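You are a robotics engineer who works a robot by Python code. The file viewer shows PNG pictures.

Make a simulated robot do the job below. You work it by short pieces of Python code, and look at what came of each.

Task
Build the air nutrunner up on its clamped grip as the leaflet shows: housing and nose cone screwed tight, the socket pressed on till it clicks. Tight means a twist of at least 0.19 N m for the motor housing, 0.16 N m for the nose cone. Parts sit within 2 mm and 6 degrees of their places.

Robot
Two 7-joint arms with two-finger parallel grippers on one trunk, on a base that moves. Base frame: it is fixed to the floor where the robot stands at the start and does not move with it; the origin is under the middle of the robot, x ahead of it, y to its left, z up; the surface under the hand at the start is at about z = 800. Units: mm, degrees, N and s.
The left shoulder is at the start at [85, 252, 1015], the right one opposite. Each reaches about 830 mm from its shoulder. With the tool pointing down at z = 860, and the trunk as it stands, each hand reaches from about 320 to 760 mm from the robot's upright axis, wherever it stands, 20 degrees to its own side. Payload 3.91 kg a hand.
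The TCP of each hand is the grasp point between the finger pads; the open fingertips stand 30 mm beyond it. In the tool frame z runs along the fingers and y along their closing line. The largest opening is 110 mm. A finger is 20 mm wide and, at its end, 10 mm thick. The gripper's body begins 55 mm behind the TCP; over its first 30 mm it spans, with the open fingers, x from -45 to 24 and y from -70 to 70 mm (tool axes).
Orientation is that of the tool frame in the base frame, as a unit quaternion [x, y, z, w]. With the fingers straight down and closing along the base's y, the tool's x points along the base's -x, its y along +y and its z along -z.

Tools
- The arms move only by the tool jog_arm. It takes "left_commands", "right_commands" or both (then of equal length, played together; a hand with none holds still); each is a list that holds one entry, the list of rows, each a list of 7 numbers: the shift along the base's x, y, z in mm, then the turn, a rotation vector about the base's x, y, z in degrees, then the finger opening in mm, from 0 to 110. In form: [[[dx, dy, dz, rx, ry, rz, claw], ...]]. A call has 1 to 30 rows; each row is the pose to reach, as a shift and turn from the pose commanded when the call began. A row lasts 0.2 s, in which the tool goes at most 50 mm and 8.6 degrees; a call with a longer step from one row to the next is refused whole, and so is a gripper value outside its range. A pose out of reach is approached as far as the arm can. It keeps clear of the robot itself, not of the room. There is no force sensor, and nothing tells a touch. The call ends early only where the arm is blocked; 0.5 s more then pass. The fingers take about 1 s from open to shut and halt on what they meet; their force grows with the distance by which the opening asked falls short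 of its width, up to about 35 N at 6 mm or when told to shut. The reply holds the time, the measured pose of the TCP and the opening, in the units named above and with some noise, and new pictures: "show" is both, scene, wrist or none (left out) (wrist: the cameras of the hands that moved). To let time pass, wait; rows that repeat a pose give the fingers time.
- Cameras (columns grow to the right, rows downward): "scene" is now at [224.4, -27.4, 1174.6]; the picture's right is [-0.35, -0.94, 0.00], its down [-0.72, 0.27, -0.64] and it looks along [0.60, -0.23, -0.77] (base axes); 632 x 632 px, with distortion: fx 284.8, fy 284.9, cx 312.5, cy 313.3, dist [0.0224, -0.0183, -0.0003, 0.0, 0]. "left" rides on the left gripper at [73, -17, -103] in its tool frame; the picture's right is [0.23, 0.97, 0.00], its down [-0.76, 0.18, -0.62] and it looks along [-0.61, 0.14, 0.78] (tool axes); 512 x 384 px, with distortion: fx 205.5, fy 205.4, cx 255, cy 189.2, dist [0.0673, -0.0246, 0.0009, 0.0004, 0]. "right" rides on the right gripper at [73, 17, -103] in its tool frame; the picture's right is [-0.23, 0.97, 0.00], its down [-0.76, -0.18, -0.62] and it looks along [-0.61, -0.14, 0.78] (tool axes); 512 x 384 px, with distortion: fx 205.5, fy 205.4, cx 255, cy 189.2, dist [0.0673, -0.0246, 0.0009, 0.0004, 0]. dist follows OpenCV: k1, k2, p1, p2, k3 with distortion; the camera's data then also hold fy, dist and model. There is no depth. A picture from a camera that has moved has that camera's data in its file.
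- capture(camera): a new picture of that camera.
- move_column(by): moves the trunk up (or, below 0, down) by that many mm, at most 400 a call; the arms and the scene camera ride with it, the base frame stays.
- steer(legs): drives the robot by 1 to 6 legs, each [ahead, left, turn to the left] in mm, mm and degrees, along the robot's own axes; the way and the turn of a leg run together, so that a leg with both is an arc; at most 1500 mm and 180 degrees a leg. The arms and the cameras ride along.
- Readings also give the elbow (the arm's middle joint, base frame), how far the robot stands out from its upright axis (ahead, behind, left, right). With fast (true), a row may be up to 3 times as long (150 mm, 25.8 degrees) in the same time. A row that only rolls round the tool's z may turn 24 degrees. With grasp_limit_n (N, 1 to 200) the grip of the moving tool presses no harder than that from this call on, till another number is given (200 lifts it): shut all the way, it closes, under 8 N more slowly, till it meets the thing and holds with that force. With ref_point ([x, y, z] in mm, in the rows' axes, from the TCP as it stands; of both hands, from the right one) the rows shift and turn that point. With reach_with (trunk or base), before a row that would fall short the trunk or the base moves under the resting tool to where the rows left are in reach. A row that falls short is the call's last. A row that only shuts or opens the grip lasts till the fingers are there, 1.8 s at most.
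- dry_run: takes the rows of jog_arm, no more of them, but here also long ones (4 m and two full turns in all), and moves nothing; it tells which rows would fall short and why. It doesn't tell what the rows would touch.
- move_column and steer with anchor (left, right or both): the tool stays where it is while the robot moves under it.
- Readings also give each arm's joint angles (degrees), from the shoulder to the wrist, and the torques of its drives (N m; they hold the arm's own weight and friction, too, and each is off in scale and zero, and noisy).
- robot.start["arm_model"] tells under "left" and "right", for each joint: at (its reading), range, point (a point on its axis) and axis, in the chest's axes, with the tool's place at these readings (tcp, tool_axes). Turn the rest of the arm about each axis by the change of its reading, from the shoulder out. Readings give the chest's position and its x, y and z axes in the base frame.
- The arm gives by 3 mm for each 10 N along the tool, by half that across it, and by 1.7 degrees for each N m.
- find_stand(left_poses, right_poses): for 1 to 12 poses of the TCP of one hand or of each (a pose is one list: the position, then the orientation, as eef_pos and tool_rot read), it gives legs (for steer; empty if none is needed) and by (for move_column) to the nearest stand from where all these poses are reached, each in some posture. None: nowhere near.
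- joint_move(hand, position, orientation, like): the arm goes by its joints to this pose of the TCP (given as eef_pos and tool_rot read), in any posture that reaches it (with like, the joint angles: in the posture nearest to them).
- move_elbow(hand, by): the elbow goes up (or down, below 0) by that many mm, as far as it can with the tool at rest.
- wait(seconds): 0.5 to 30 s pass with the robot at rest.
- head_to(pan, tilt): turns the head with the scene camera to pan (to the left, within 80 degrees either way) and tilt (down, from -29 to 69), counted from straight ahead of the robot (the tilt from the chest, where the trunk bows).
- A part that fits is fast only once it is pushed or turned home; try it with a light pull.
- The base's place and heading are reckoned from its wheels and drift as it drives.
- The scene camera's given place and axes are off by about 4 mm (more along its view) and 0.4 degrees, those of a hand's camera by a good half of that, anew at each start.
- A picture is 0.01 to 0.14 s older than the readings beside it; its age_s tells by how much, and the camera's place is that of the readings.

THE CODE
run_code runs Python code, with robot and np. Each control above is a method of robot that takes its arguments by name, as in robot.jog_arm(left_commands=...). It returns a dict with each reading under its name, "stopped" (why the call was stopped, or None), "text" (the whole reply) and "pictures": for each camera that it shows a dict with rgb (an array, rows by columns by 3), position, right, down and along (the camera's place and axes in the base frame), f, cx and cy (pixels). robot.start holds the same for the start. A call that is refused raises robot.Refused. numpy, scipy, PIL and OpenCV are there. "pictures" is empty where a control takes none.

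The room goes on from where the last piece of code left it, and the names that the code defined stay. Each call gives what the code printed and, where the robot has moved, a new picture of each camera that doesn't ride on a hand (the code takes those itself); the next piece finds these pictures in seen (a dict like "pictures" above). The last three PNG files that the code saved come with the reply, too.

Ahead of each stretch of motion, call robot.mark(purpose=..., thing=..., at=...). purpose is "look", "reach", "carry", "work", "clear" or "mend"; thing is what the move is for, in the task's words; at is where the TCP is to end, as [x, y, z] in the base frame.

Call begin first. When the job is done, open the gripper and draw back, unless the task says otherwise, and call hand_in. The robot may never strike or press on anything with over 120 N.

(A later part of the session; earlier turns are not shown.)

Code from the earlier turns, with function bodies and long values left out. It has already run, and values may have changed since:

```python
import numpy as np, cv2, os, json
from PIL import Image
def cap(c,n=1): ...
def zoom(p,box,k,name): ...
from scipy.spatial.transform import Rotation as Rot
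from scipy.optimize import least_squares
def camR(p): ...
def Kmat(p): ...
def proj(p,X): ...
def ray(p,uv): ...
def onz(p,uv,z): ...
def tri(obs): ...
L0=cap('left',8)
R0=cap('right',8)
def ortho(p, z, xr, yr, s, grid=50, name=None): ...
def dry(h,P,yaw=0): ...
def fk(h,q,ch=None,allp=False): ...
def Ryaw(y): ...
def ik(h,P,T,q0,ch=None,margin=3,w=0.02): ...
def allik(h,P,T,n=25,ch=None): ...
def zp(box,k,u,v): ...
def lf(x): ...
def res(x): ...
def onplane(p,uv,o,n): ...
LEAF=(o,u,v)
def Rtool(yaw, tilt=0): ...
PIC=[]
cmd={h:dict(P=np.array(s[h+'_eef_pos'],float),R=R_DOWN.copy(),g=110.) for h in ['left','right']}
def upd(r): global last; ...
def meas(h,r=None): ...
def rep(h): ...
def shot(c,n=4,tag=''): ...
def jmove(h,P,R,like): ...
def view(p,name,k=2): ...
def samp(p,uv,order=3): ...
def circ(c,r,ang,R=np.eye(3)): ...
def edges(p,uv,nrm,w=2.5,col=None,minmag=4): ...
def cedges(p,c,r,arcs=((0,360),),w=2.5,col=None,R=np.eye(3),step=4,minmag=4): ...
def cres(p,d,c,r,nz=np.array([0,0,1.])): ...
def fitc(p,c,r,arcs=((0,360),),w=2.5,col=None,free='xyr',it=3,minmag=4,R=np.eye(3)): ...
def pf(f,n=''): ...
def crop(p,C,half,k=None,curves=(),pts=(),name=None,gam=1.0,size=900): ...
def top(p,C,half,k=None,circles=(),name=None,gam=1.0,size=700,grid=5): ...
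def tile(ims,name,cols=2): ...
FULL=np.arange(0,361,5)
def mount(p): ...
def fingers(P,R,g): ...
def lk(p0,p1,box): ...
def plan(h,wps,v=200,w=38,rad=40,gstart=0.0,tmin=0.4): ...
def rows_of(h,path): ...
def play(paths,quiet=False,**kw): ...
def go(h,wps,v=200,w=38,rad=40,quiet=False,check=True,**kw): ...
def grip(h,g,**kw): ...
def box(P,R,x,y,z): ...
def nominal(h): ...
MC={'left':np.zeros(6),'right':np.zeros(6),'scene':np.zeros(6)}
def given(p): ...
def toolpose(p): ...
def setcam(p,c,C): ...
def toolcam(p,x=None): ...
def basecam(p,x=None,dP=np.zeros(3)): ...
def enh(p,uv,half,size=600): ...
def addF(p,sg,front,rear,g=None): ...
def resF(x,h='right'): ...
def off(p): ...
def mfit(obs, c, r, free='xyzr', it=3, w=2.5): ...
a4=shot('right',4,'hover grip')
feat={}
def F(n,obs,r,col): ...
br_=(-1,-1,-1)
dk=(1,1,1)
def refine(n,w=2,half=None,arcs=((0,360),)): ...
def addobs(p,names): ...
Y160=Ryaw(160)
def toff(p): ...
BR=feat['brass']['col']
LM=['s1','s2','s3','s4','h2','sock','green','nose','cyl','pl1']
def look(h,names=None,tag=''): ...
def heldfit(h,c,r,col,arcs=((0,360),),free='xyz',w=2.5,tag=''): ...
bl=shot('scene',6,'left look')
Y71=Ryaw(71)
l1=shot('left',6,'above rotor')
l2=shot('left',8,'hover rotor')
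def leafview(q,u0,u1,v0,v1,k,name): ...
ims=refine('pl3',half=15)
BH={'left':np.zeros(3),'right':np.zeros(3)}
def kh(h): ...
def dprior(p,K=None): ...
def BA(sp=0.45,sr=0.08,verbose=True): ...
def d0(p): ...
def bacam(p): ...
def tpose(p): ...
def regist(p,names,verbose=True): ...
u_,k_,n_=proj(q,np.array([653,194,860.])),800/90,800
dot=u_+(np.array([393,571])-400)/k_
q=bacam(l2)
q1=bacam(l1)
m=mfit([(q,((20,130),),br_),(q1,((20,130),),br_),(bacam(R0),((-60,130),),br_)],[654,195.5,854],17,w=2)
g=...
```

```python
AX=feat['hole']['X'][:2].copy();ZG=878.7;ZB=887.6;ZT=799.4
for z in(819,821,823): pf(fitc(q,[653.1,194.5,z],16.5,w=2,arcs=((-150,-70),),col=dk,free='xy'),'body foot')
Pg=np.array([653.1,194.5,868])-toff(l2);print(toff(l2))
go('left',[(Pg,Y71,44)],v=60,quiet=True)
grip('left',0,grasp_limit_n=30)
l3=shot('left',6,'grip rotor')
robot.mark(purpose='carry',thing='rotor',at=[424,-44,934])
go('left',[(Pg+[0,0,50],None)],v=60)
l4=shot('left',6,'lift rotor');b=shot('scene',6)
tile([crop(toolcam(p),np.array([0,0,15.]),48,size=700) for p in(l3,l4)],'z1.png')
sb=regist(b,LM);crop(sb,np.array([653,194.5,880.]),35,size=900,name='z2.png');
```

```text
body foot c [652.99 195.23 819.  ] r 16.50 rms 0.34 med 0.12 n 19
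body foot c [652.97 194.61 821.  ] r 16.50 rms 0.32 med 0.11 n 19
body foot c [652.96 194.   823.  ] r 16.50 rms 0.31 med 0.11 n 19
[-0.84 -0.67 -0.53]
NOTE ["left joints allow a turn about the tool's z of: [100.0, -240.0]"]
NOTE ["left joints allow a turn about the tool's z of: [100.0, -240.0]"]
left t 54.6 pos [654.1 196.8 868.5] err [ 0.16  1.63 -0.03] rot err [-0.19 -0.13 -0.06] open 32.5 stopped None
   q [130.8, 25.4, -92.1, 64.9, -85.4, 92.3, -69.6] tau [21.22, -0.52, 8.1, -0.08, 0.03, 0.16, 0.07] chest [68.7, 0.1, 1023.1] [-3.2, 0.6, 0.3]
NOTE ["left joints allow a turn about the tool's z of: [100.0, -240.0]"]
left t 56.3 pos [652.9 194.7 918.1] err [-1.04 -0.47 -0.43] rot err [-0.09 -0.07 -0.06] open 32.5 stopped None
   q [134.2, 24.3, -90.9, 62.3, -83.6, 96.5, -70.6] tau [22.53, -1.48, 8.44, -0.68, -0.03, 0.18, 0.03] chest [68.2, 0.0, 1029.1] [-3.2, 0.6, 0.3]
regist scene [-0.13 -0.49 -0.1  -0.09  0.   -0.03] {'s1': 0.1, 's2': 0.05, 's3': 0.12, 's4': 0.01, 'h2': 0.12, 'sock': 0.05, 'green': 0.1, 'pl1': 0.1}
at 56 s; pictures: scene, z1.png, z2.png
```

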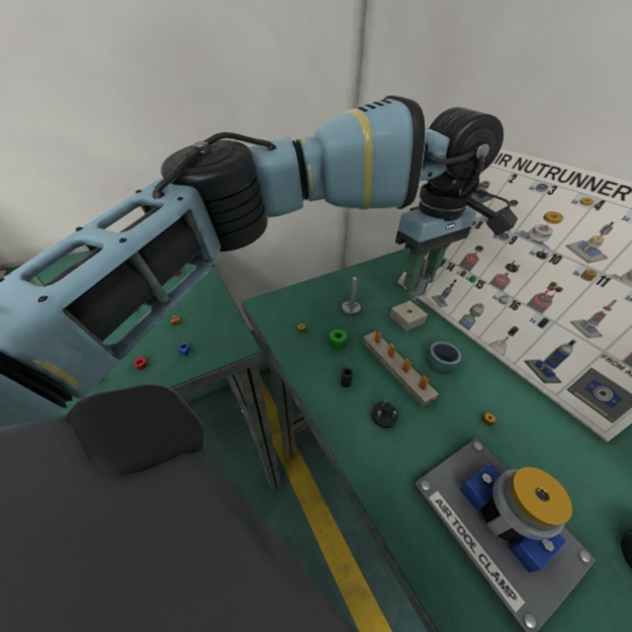

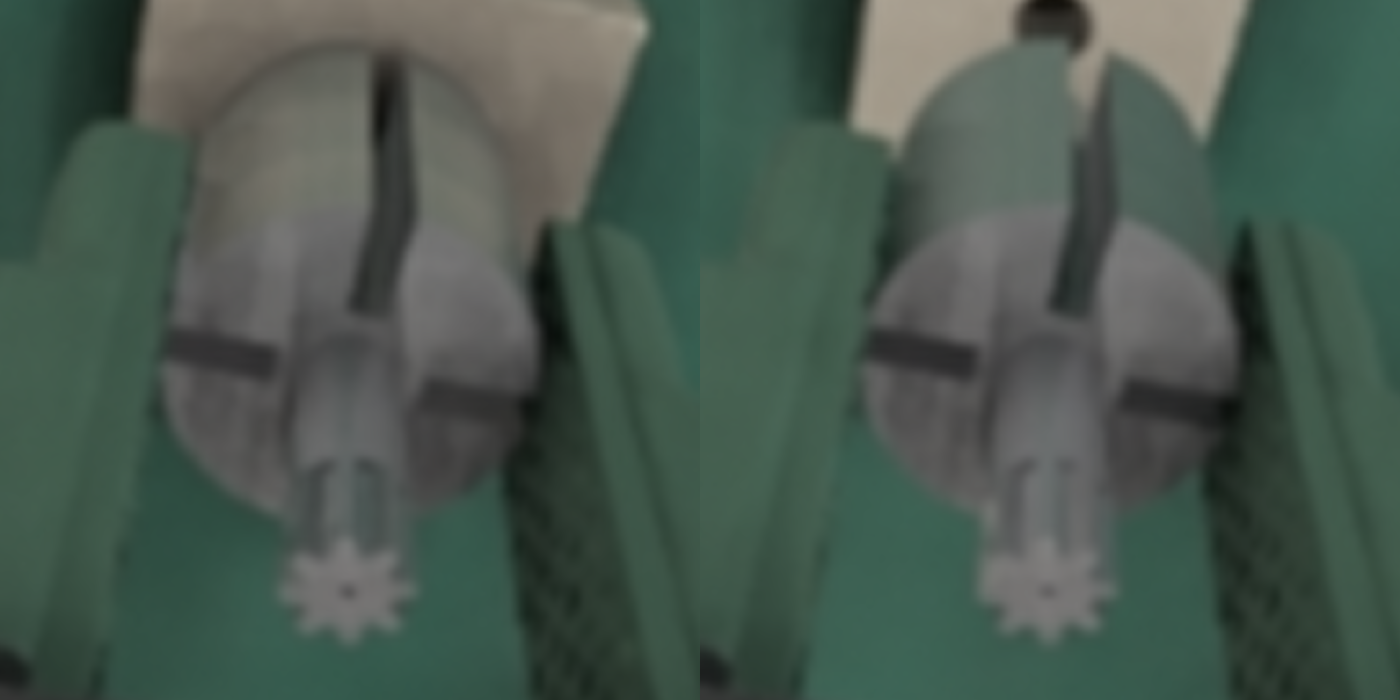

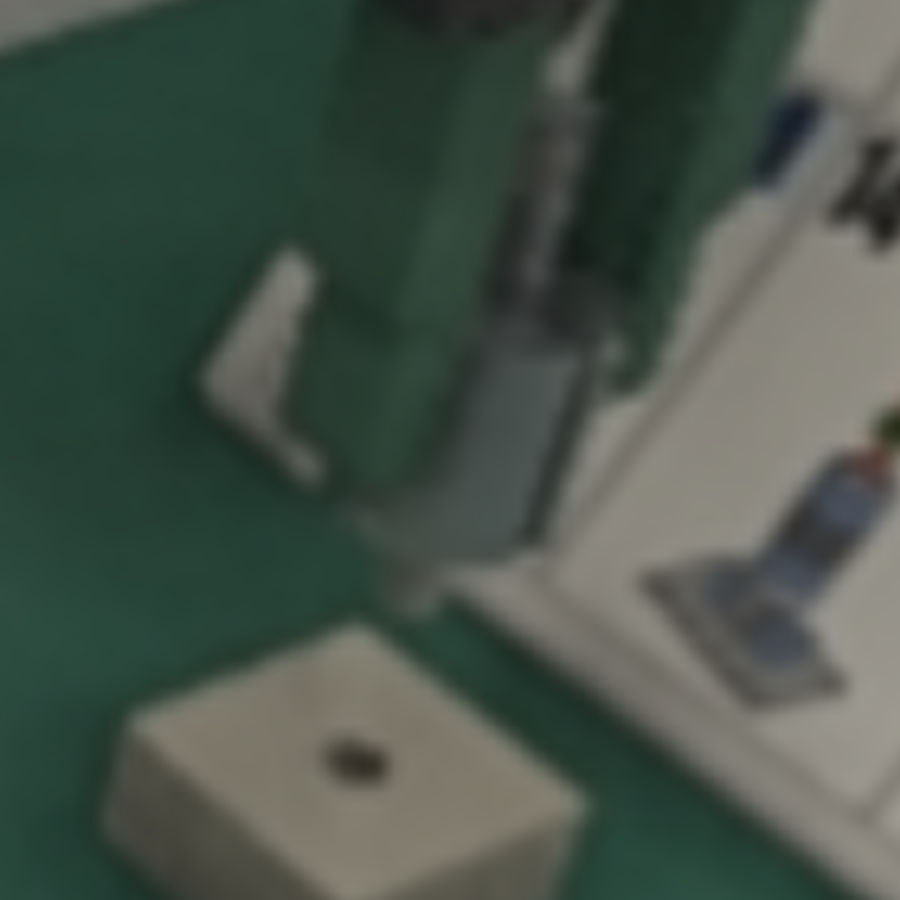

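```python
q=toolcam(l4)
gt=fitc(q,[0,0,9.7],16.5,w=2,arcs=((-60,60),(110,150),(205,250)),free='xyz');pf(gt,'top')
gt2=fitc(q,[0,0,9.7],16.5,w=2,arcs=((-60,60),(110,150),(205,250)),free='xyr');pf(gt2,'top')
gb=fitc(q,[0,0,46.5],16.5,w=2,arcs=((-70,-10),(10,60)),free='xy');pf(gb,'bottom')
crop(q,np.array([0,0,15.]),48,size=900,curves=[circ(gt2['c'],gt2['r'],FULL),circ(gb['c'],16.5,FULL)],pts=[gt2['e'],gb['e']],name='z1.png')
P,R=tpose(l4)
for L in(15,18,21): print(L,(proj(sb,P+[0,0,-46.7-L])-proj(sb,np.array([653,194.5,880.])))*900/70+450)
Y161=Ryaw(161)
Ph=np.r_[AX,958.]+[0.6,0.6,0.3]
P0=cmd['left']['P'].copy()
go('left',[(P0+[-25,-25,50],Ryaw(80)),(Ph+[6,6,24],Y161),(Ph,Y161)],v=150,rad=30)
LM=['s1','s2','s3','s4','h2','sock','green','nose','cyl','pl1']
a,q,b,sb=look('left')
P,R=tpose(a);print(P,toff(a))
tile([crop(q,np.r_[AX,915],60,size=900),crop(sb,np.r_[AX,910],60,size=900)],'z2.png')
```

```text
top c [ 0.68 -0.22  9.12] r 16.50 rms 0.14 med 0.07 n 41
top c [ 0.32 -0.14  9.7 ] r 16.59 rms 0.14 med 0.07 n 41
bottom c [-0.14  0.03 46.5 ] r 16.50 rms 0.19 med 0.05 n 27
15 [410.16 581.66]
18 [405.14 597.82]
21 [400.17 613.85]
NOTE ["left joints allow a turn about the tool's z of: [240.0, -110.0]"]
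left t 59.8 pos [424.5 -44.2 957.3] err [ 0.02 -0.5  -1.  ] rot err [ 0.23 -0.04 -0.11] open 32.5 stopped None
   q [148.4, 6.9, -91.8, 96.7, -66.8, 88.6, 70.0] tau [17.05, 2.15, 9.24, -2.58, -0.06, 0.11, 0.08] chest [70.2, -0.4, 1023.5] [-3.2, 0.6, 0.3]
regist left [-0.37 -1.24 -0.88  0.12 -0.05  0.04] {'s1': 0.16, 's2': 0.33, 's3': 0.16, 'sock': 0.12, 'nose': 0.49}
regist scene [-0.05 -0.38 -0.11 -0.11 -0.   -0.04] {'s1': 0.06, 's2': 0.11, 's3': 0.08, 's4': 0.03, 'h2': 0.08, 'sock': 0.04, 'green': 0.11, 'pl1': 0.12}
[424.07 -45.47 956.92] [-0.41 -1.77 -1.38]
at 60 s; pictures: scene, z1.png, z2.png
```

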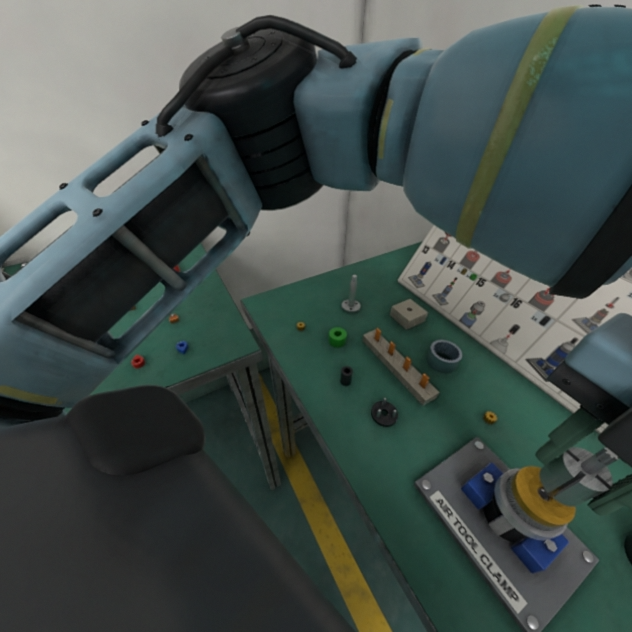

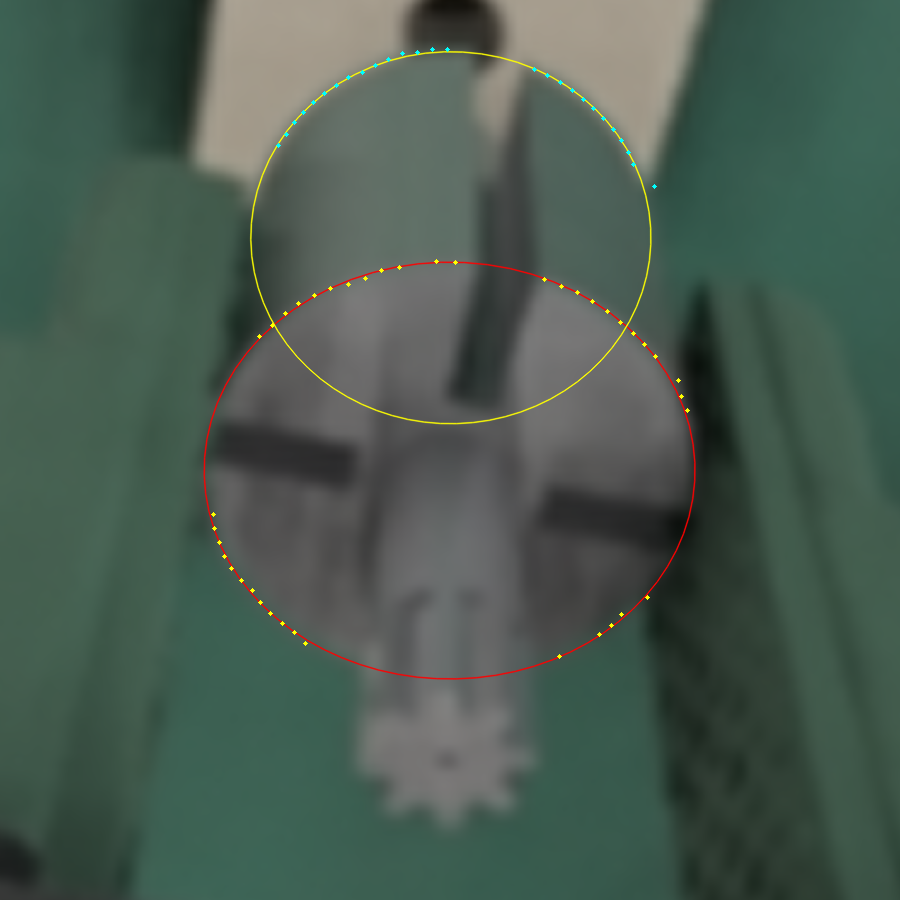

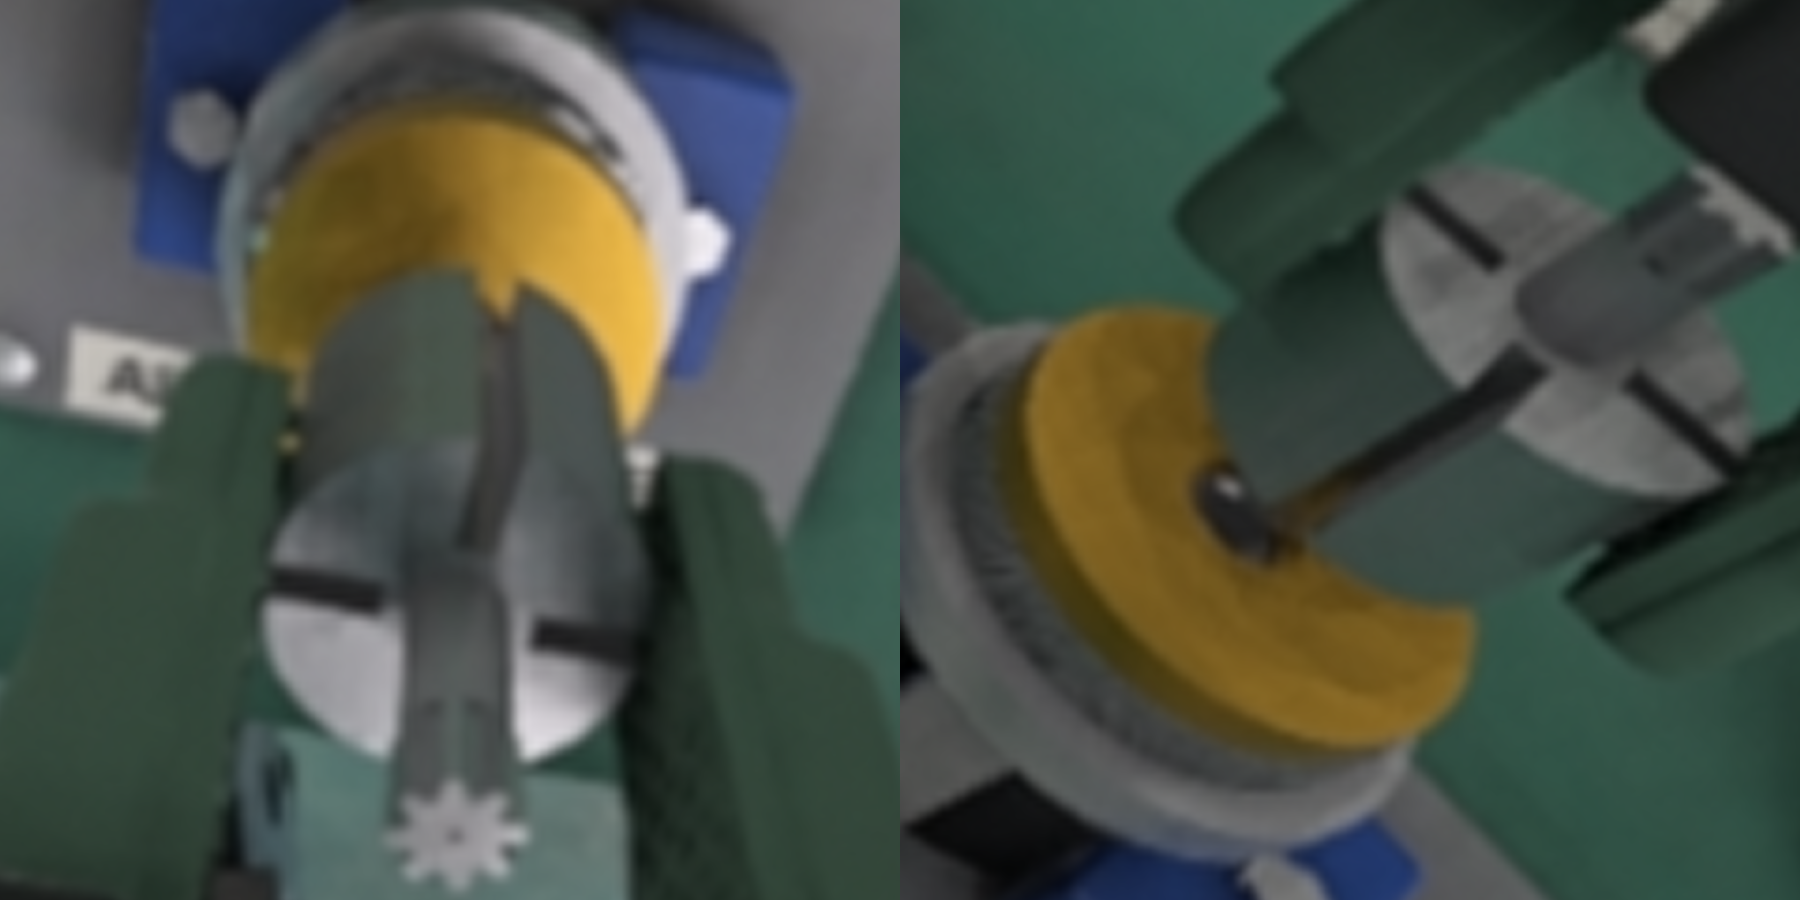

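```python
def show2(cams,C,halfs,curves=(),fits=(),name='z1.png',size=850,gam=0.8):
    tile([crop(c,np.array(C,float),h,size=size,gam=gam,curves=list(curves)+[circ(f['c'],f['r'],FULL) for f in fits],pts=[f['e'][i] for f in fits if isinstance(f['e'],list) and len(f['e'])>i]) for i,(c,h) in enumerate(zip(cams,halfs))],name)
mp=mfit([(q,((-110,70),),BR),(sb,((60,290),),BR)],np.r_[AX,ZB],24.08,w=2);pf(mp,'plate')
for c,ar in((q,((-110,70),)),(sb,((60,290),))): pf(fitc(c,np.r_[AX,ZB],24.08,arcs=ar,col=BR,w=2),'  plate single')
mb=mfit([(q,((-95,-32),(-8,50)),-np.array(BR)),(sb,((100,150),(172,255)),-np.array(BR))],P+[0,0,-46.5],16.5,w=2,free='xyz');pf(mb,'rotor bottom')
mt=mfit([(q,((95,135),(185,240)),br_),(sb,((85,152),(170,240),(10,60)),br_)],P+[0,0,-9.5],16.5,w=2);pf(mt,'rotor top')
show2([q,sb],np.r_[AX,918],[55,65],fits=[mp,mb,mt])
```

```text
plate c [423.91 -44.24 888.09] r 24.10 rms 0.32 med 0.08 n 94
  plate single c [423.35 -43.79 887.6 ] r 24.67 rms 0.40 med 0.16 n 36
  plate single c [424.15 -44.42 887.6 ] r 24.07 rms 0.14 med 0.06 n 57
rotor bottom c [424.42 -45.08 911.69] r 16.50 rms 0.22 med 0.10 n 52
rotor top c [424.81 -45.21 947.38] r 16.68 rms 0.21 med 0.18 n 69
at 60 s; pictures: z1.png
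```

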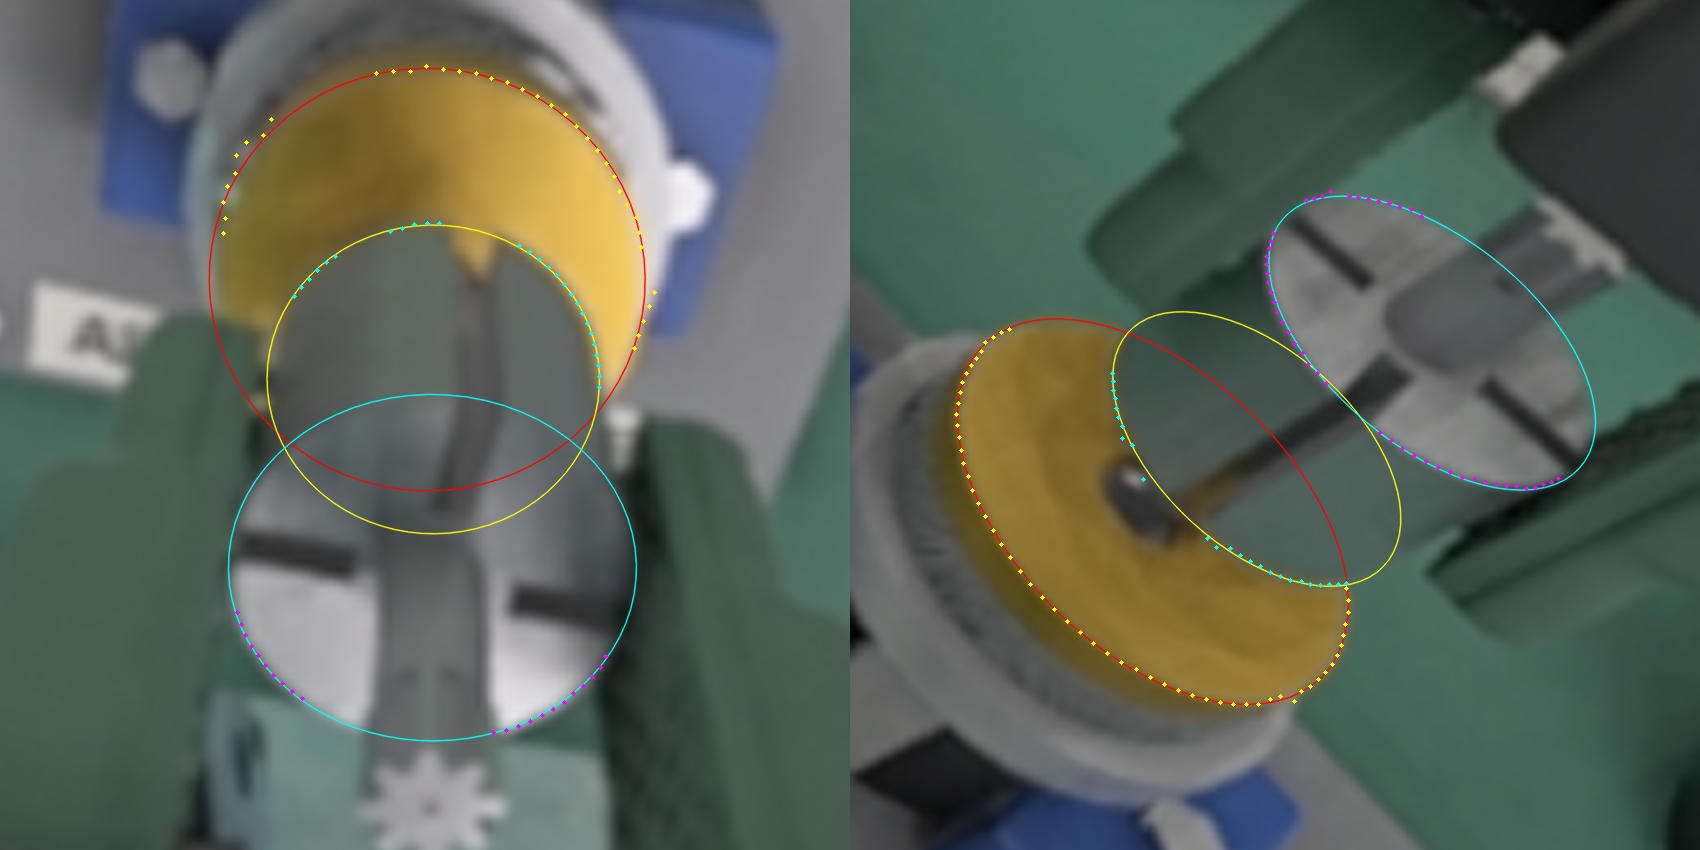

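```python
P0=cmd['left']['P'].copy()
go('left',[(P0+[-0.25,0.8,-2.5],None),(P0+[-0.25,0.8,-13],None)],v=12,rad=1)
a,q,b,sb=look('left')
P,R=tpose(a);print(P,toff(a))
def rotorfit():
    mp=fitc(sb,np.r_[AX,ZB+0.3],24.08,arcs=((60,290),),col=BR,w=2);pf(mp,'plate')
    mb=mfit([(q,((-95,-32),(-8,50)),-np.array(BR)),(sb,((100,150),(172,255)),-np.array(BR))],P+[0,0,-45.3],16.5,w=2,free='xyz');pf(mb,'rotor bottom')
    mt=mfit([(q,((95,135),(185,240)),br_),(sb,((85,152),(170,240),(10,60)),br_)],P+[0,0,-9.5],16.5,w=2);pf(mt,'rotor top')
    show2([q,sb],P+[0,0,-30],[55,65],fits=[mp,mb,mt]);return mb,mt
mb,mt=rotorfit()
```

```text
NOTE ["left joints allow a turn about the tool's z of: [240.0, -110.0]"]
left t 61.5 pos [423.2 -42.8 944.9] err [-1.03  0.1  -0.4 ] rot err [ 0.23 -0.04 -0.11] open 32.5 stopped None
   q [147.3, 7.2, -92.6, 97.8, -68.0, 87.5, 70.5] tau [16.2, 2.67, 9.37, -2.58, -0.06, 0.13, -0.03] chest [70.2, -0.4, 1023.5] [-3.2, 0.6, 0.3]
regist left [ 0.35 -0.08 -0.39  0.   -0.04  0.04] {'s1': 0.25, 's2': 0.29, 'h2': 0.43, 'sock': 0.13}
regist scene [-0.11 -0.36 -0.03 -0.11  0.   -0.05] {'s1': 0.12, 's2': 0.12, 's3': 0.04, 's4': 0.06, 'h2': 0.05, 'sock': 0.06, 'green': 0.16, 'pl1': 0.11}
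[424.07 -43.46 944.93] [-0.15 -0.56 -0.37]
plate c [424.18 -43.9  887.9 ] r 24.08 rms 0.21 med 0.08 n 54
rotor bottom c [424.39 -43.2  898.02] r 16.50 rms 0.43 med 0.29 n 45
rotor top c [424.43 -43.38 935.15] r 16.60 rms 0.19 med 0.14 n 68
at 62 s; pictures: scene, z1.png
```

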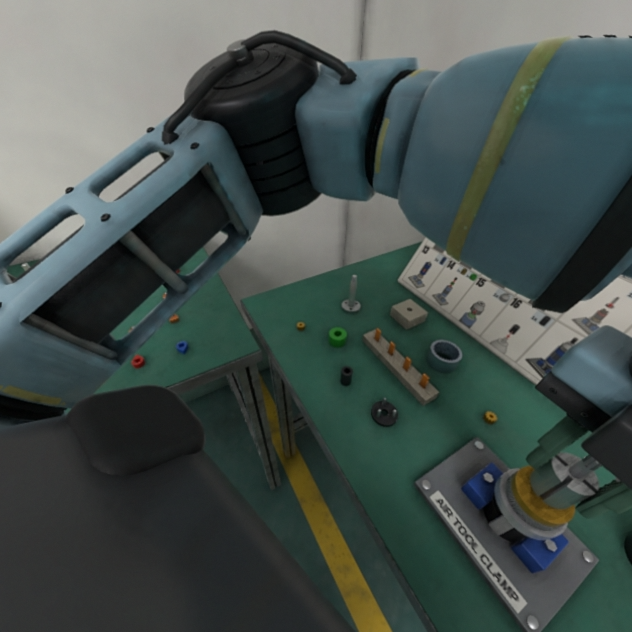

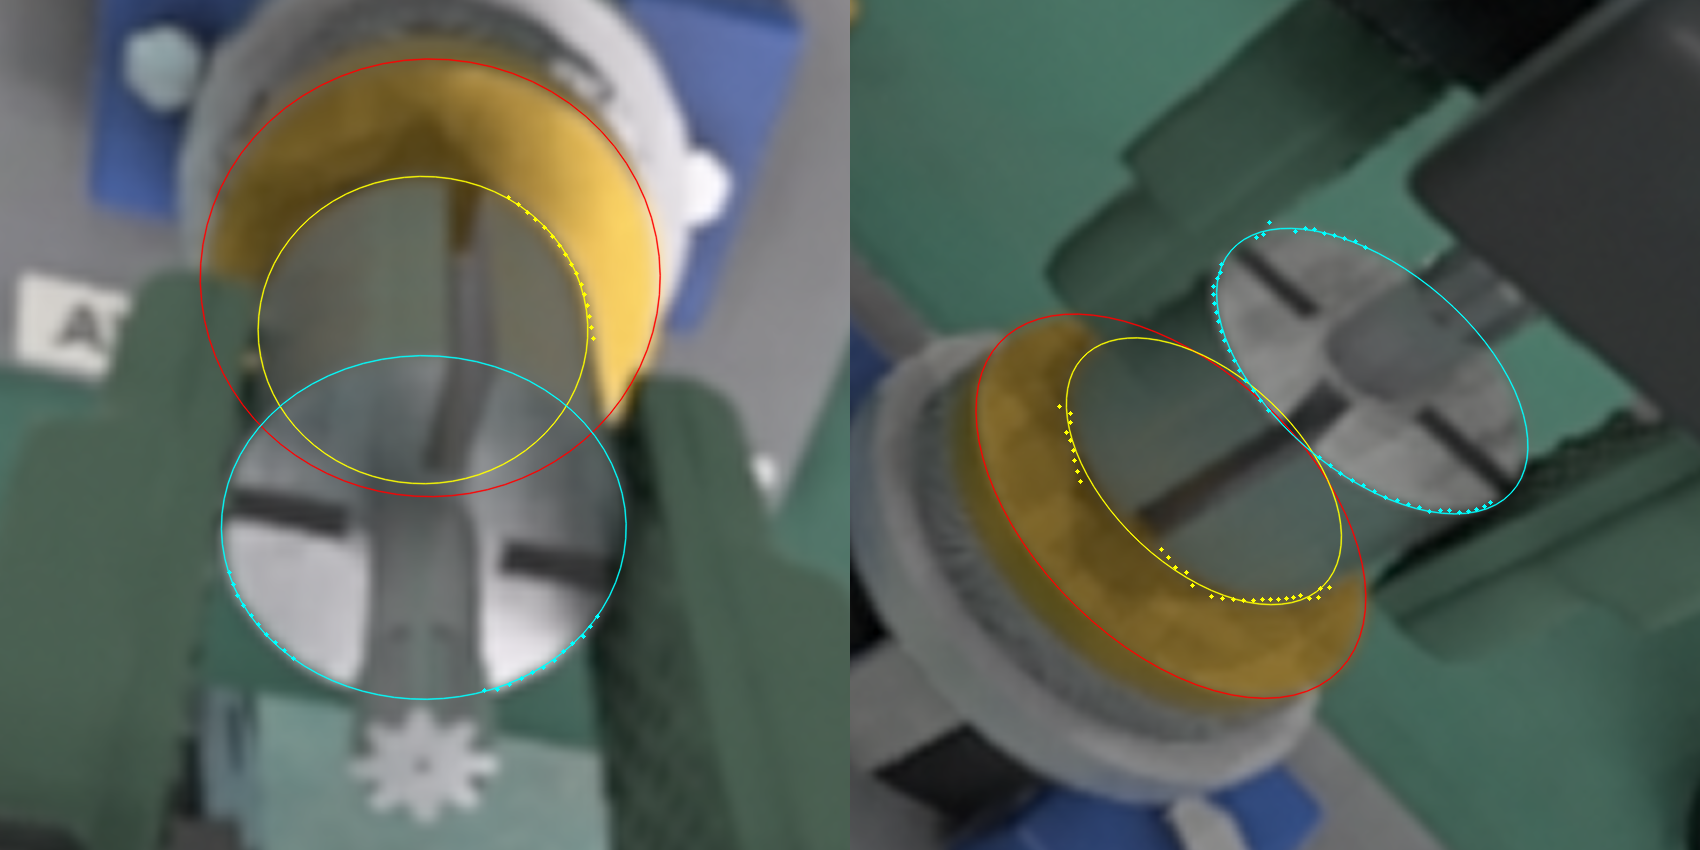

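```python
P0=cmd['left']['P'].copy()
go('left',[(P0+[-0.2,-0.2,-11.2],None)],v=14)
a,q,b,sb=look('left')
P,R=tpose(a);print(P,toff(a))
mb,mt=rotorfit()
```

```text
NOTE ["left joints allow a turn about the tool's z of: [240.0, -110.0]"]
left t 63.0 pos [423.5 -42.4 934.4] err [-0.53  0.7   0.3 ] rot err [ 0.23 -0.04 -0.11] open 32.5 stopped None
   q [146.5, 7.2, -94.0, 98.7, -68.8, 85.8, 70.8] tau [16.42, 1.18, 9.15, -2.35, -0.15, 0.22, 0.14] chest [68.5, -1.4, 1025.6] [-3.2, 0.6, 0.3]
regist left [ 0.16  0.14 -0.21  0.02 -0.02  0.05] {'s1': 0.05, 's2': 0.08}
regist scene [-0.08 -0.46 -0.05 -0.11  0.   -0.04] {'s1': 0.08, 's2': 0.12, 's3': 0.09, 's4': 0.05, 'h2': 0.04, 'sock': 0.04, 'green': 0.07, 'pl1': 0.1}
[423.58 -43.27 934.47] [-0.44 -0.17  0.37]
plate c [424.37 -43.94 887.9 ] r 24.17 rms 0.33 med 0.12 n 34
rotor bottom c [423.58 -43.51 886.56] r 16.50 rms 0.43 med 0.26 n 37
rotor top c [423.78 -43.22 924.72] r 16.54 rms 0.16 med 0.08 n 70
at 63 s; pictures: scene, z1.png
```

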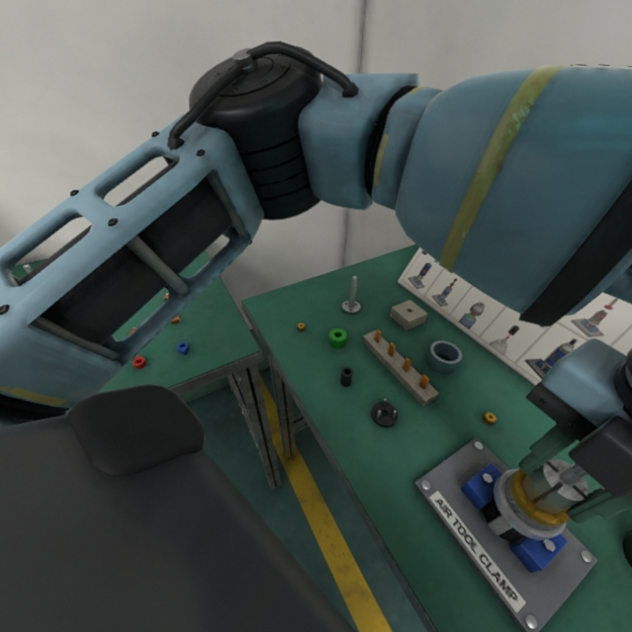

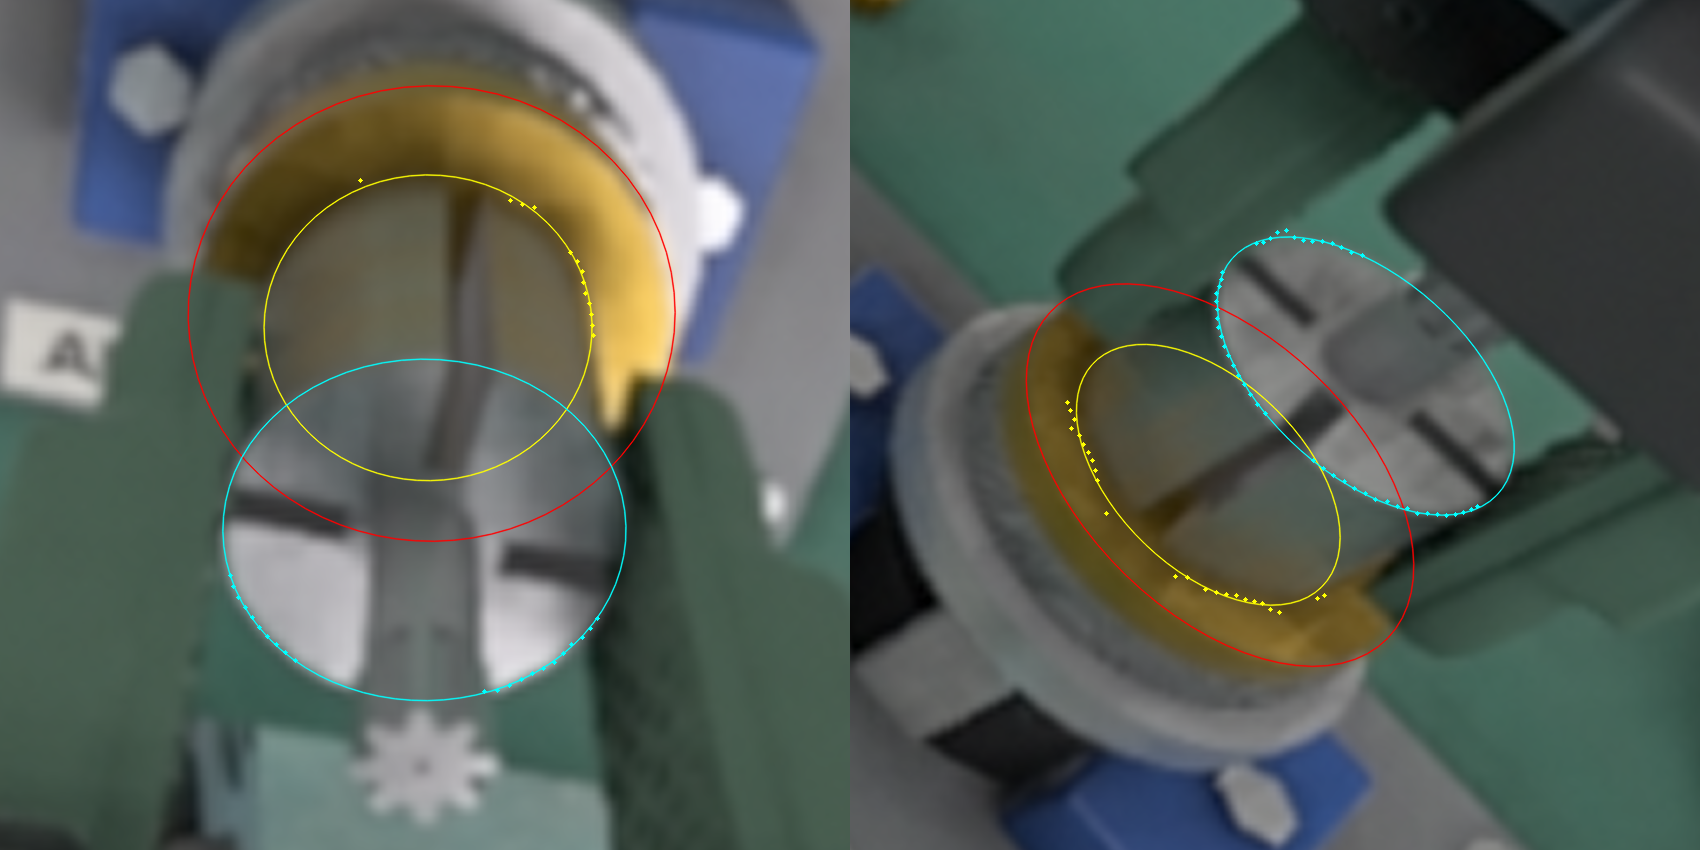

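```python
P0=cmd['left']['P'].copy()
go('left',[(P0+[0.1,-0.7,-0.2],None)],v=5)
a,q,b,sb=look('left')
P,R=tpose(a);print(P,toff(a))
mb,mt=rotorfit()
```

```text
NOTE ["left joints allow a turn about the tool's z of: [240.0, -110.0]"]
left t 63.5 pos [424.4 -44.6 934.3] err [ 0.27 -0.8   0.4 ] rot err [ 0.23 -0.04 -0.11] open 32.5 stopped None
   q [146.5, 7.0, -94.1, 98.5, -68.9, 85.9, 70.7] tau [16.42, 1.83, 9.09, -2.76, -0.09, 0.15, 0.08] chest [68.3, -1.4, 1025.6] [-3.2, 0.6, 0.3]
regist left [-0.32 -0.5  -0.32  0.23 -0.08  0.1 ] {'s1': 0.12, 'h2': 0.45, 'nose': 0.24}
regist scene [-0.07 -0.5  -0.04 -0.1   0.   -0.04] {'s1': 0.08, 's2': 0.1, 's3': 0.13, 's4': 0.06, 'h2': 0.05, 'sock': 0.04, 'green': 0.07, 'pl1': 0.08}
[423.65 -45.03 933.65] [-0.47 -1.23 -0.25]
plate c [424.03 -43.82 887.9 ] r 23.85 rms 0.19 med 0.08 n 32
rotor bottom c [424.13 -44.64 886.61] r 16.50 rms 0.42 med 0.24 n 36
rotor top c [424.6  -44.56 924.24] r 16.70 rms 0.29 med 0.24 n 70
at 64 s; pictures: scene, z1.png
```

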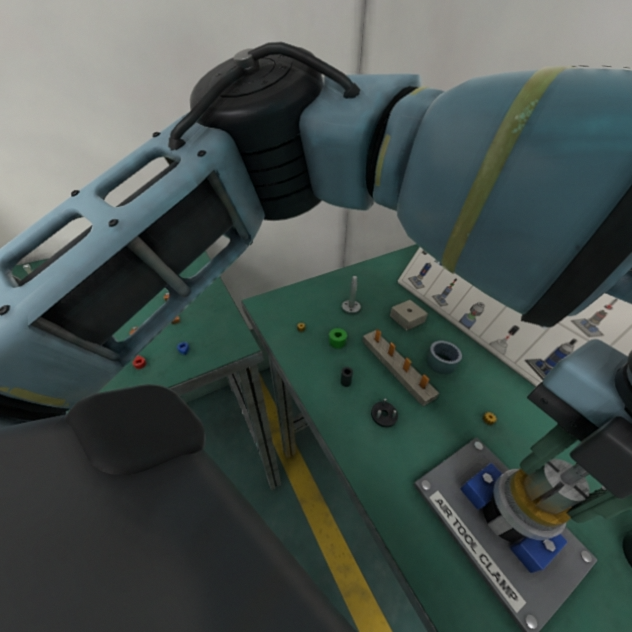

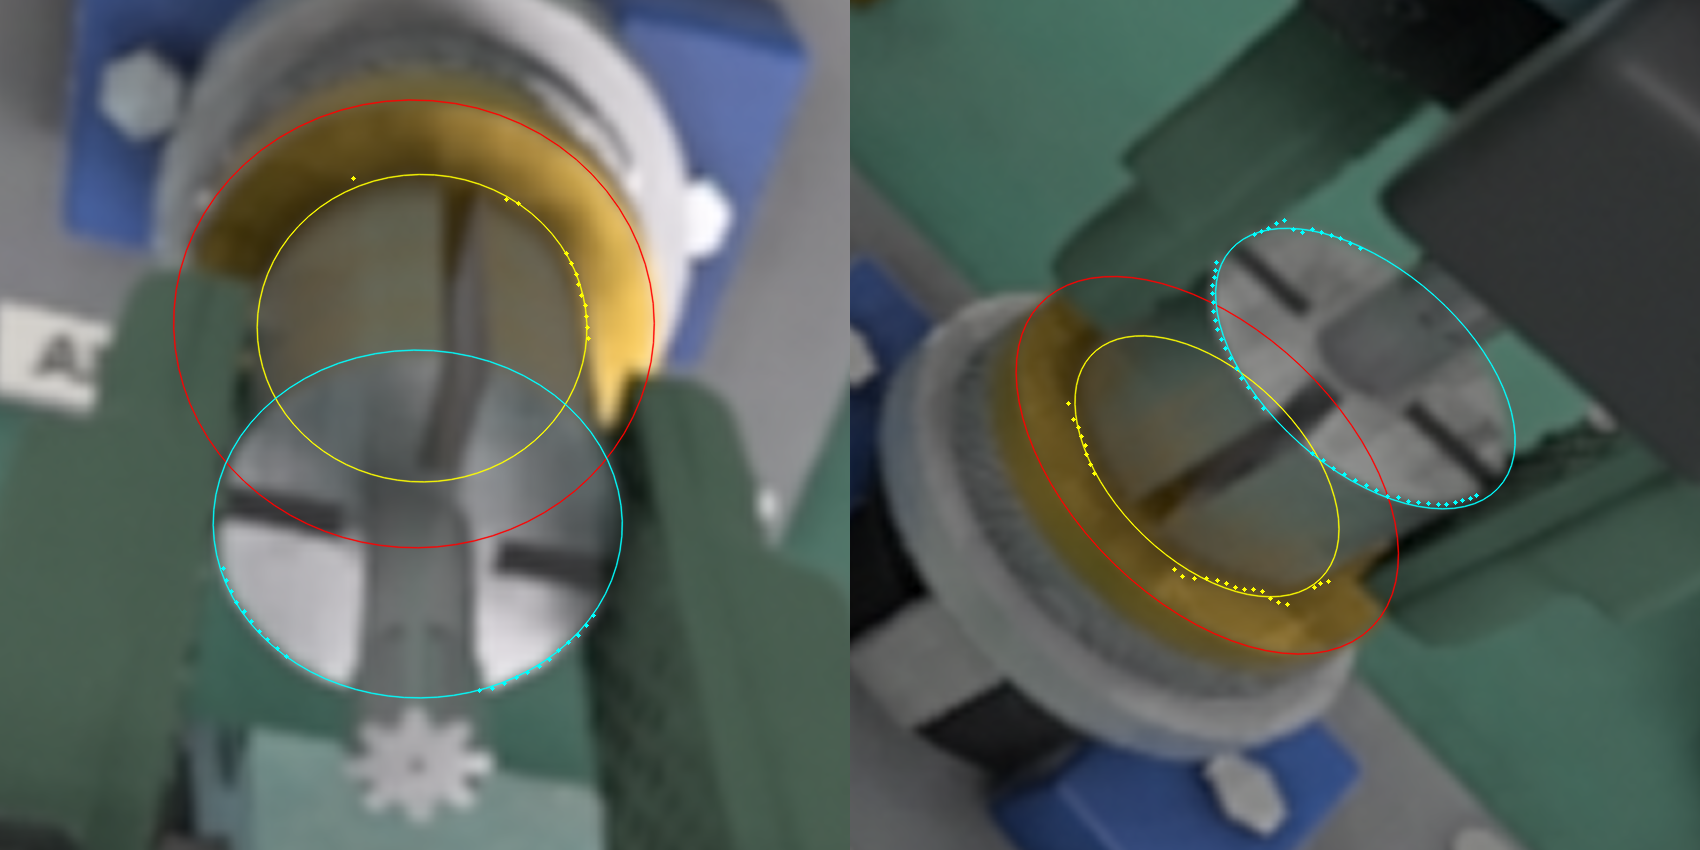

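```python
ZR=924.3
l1c,l2c,blc,L0c,R0c=[bacam(p) for p in(l1,l2,bl,L0,R0)]
V=[]
for obs in ([(l1c,(324,92)),(l2c,(389,130)),(blc,(378,331.5))],[(l1c,(340,55)),(l2c,(424,79)),(blc,(392,344.5))],[(l1c,(361,12)),(l2c,(467,12)),(blc,(407.5,360))]):
    X,e=tri([(c,np.array(uv,float)) for c,uv in obs]);print(X,np.round(e,1).tolist());V.append(X)
tile([crop(c,V[1]-[0,0,8],h,size=600) for c,h in((l1c,30),(l2c,40),(blc,20),(bacam(a4),35))],'z1.png')
```

```text
[550.42 200.54 835.87] [[2.2, 2.1], [-2.9, -1.5], [0.9, 0.1]]
[539.15 166.7  837.05] [[2.3, 2.2], [-3.4, -0.5], [1.2, 0.3]]
[527.07 133.9  836.56] [[1.3, 0.5], [-2.2, 0.5], [0.5, 0.0]]
at 64 s; pictures: z1.png
```

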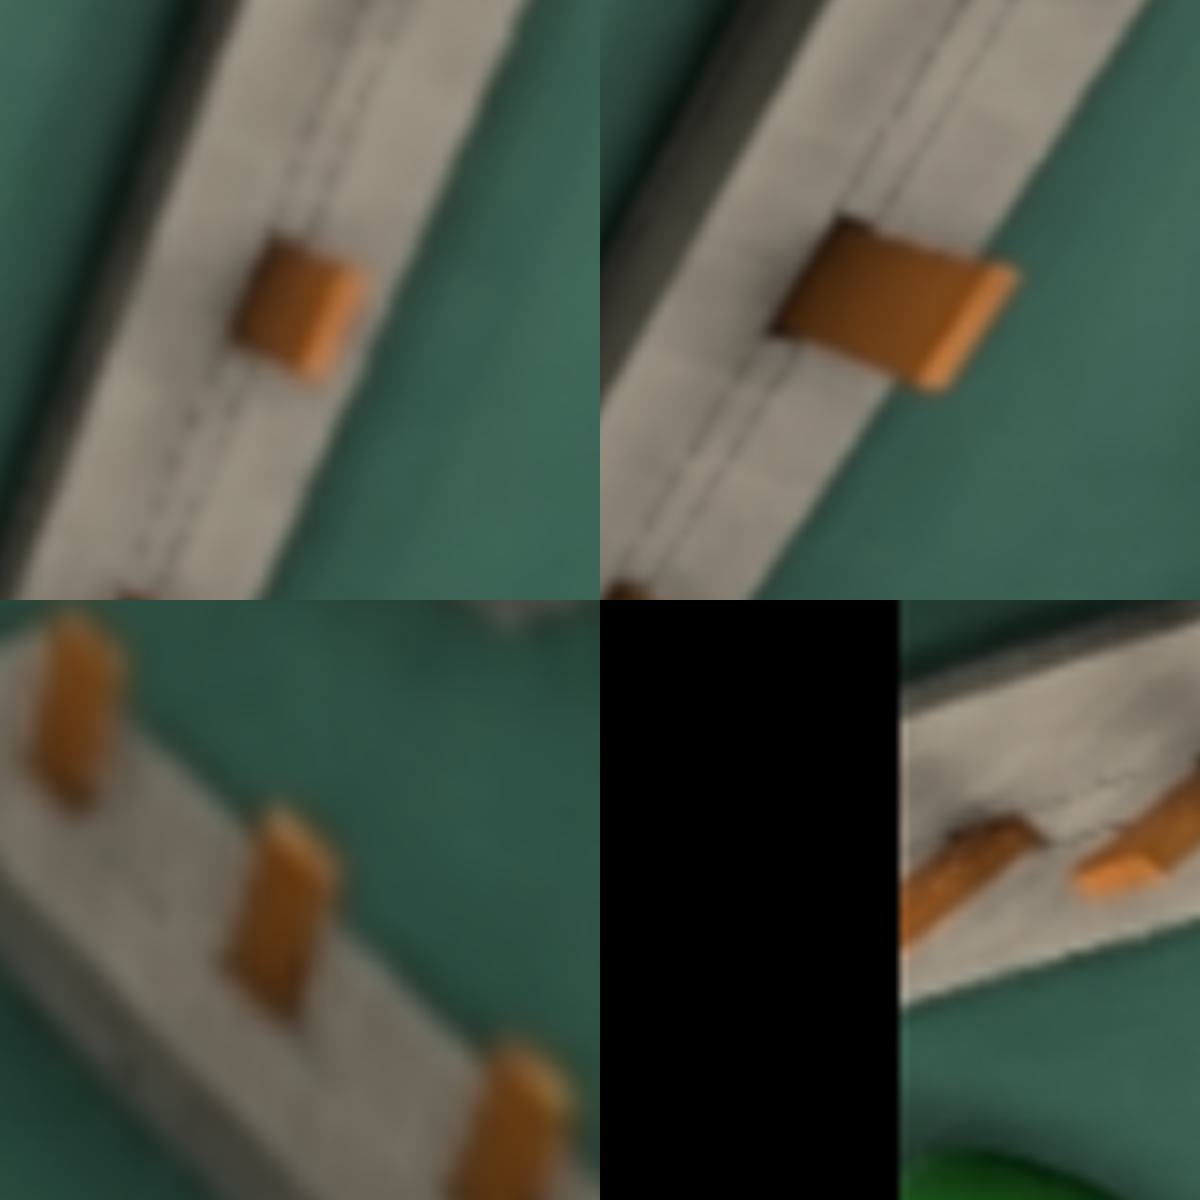

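```python
robot.mark(purpose='clear',thing='rotor',at=[550,200,885])
P0=cmd['left']['P'].copy()
pl=[(P0,Y161,40),(P0,Y161,46)]+[(P,R,(46 if P[2]<990 and P[1]<0 else 22)) for P,R,g in plan('left',[(P0+[0,0,72],None),([540,180,945],Ryaw(80)),([550.5,200.5,885],Y71)],v=200,rad=35)]
play({'left':pl})
robot.mark(purpose='reach',thing='cylinder',at=[488.3,-179,848])
go('right',[([488.6,-190,900],Y160,66),([488.6,-179,876],Y160,66)],v=150)
b=shot('scene',6,'rotor in');sb=regist(b,LM)
a=shot('right',4,'hover cyl');q=regist(a,LM)
view(a,'z1.png')
tile([crop(q,feat['cyl']['X'],55,size=850,gam=0.55),crop(sb,np.r_[AX,920],70,size=850)],'z2.png')
```

```text
NOTE ["left joints allow a turn about the tool's z of: [120.0, -220.0]"]
left t 68.2 pos [549.6 200.1 885.5] err [-0.9 -0.4  0.5] rot err [0.09 0.07 0.2 ] open 22.1 stopped None
   q [131.1, 39.5, -88.9, 96.3, -84.6, 94.7, -51.8] tau [18.06, -1.25, 9.17, -0.61, -0.06, 0.15, 0.07] chest [69.7, 1.3, 1029.3] [-3.2, 0.6, 0.3]
NOTE ["right joints allow a turn about the tool's z of: [80.0, -260.0]"]
right t 69.8 pos [ 488.  -178.2  875.6] err [-0.6  0.8 -0.4] rot err [ 0.    0.   -0.15] open 65.9 stopped None
   q [128.5, 42.0, -85.6, 110.7, -85.1, 95.5, 89.1] tau [15.69, 1.45, 7.8, -1.24, -0.04, 0.21, -0.03] chest [67.0, -0.6, 1027.6] [-3.2, 0.6, 0.3]
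regist scene [-0.07 -0.57 -0.12 -0.08 -0.01 -0.05] {'s1': 0.15, 's2': 0.03, 's3': 0.09, 's4': 0.09, 'h2': 0.13, 'sock': 0.05, 'green': 0.04, 'pl1': 0.07}
regist right [-0.41  0.95 -0.21 -0.02  0.02 -0.01] {'s1': 0.3, 'sock': 0.04, 'cyl': 0.15, 'pl1': 0.13}
at 70 s; pictures: scene, z1.png, z2.png
```

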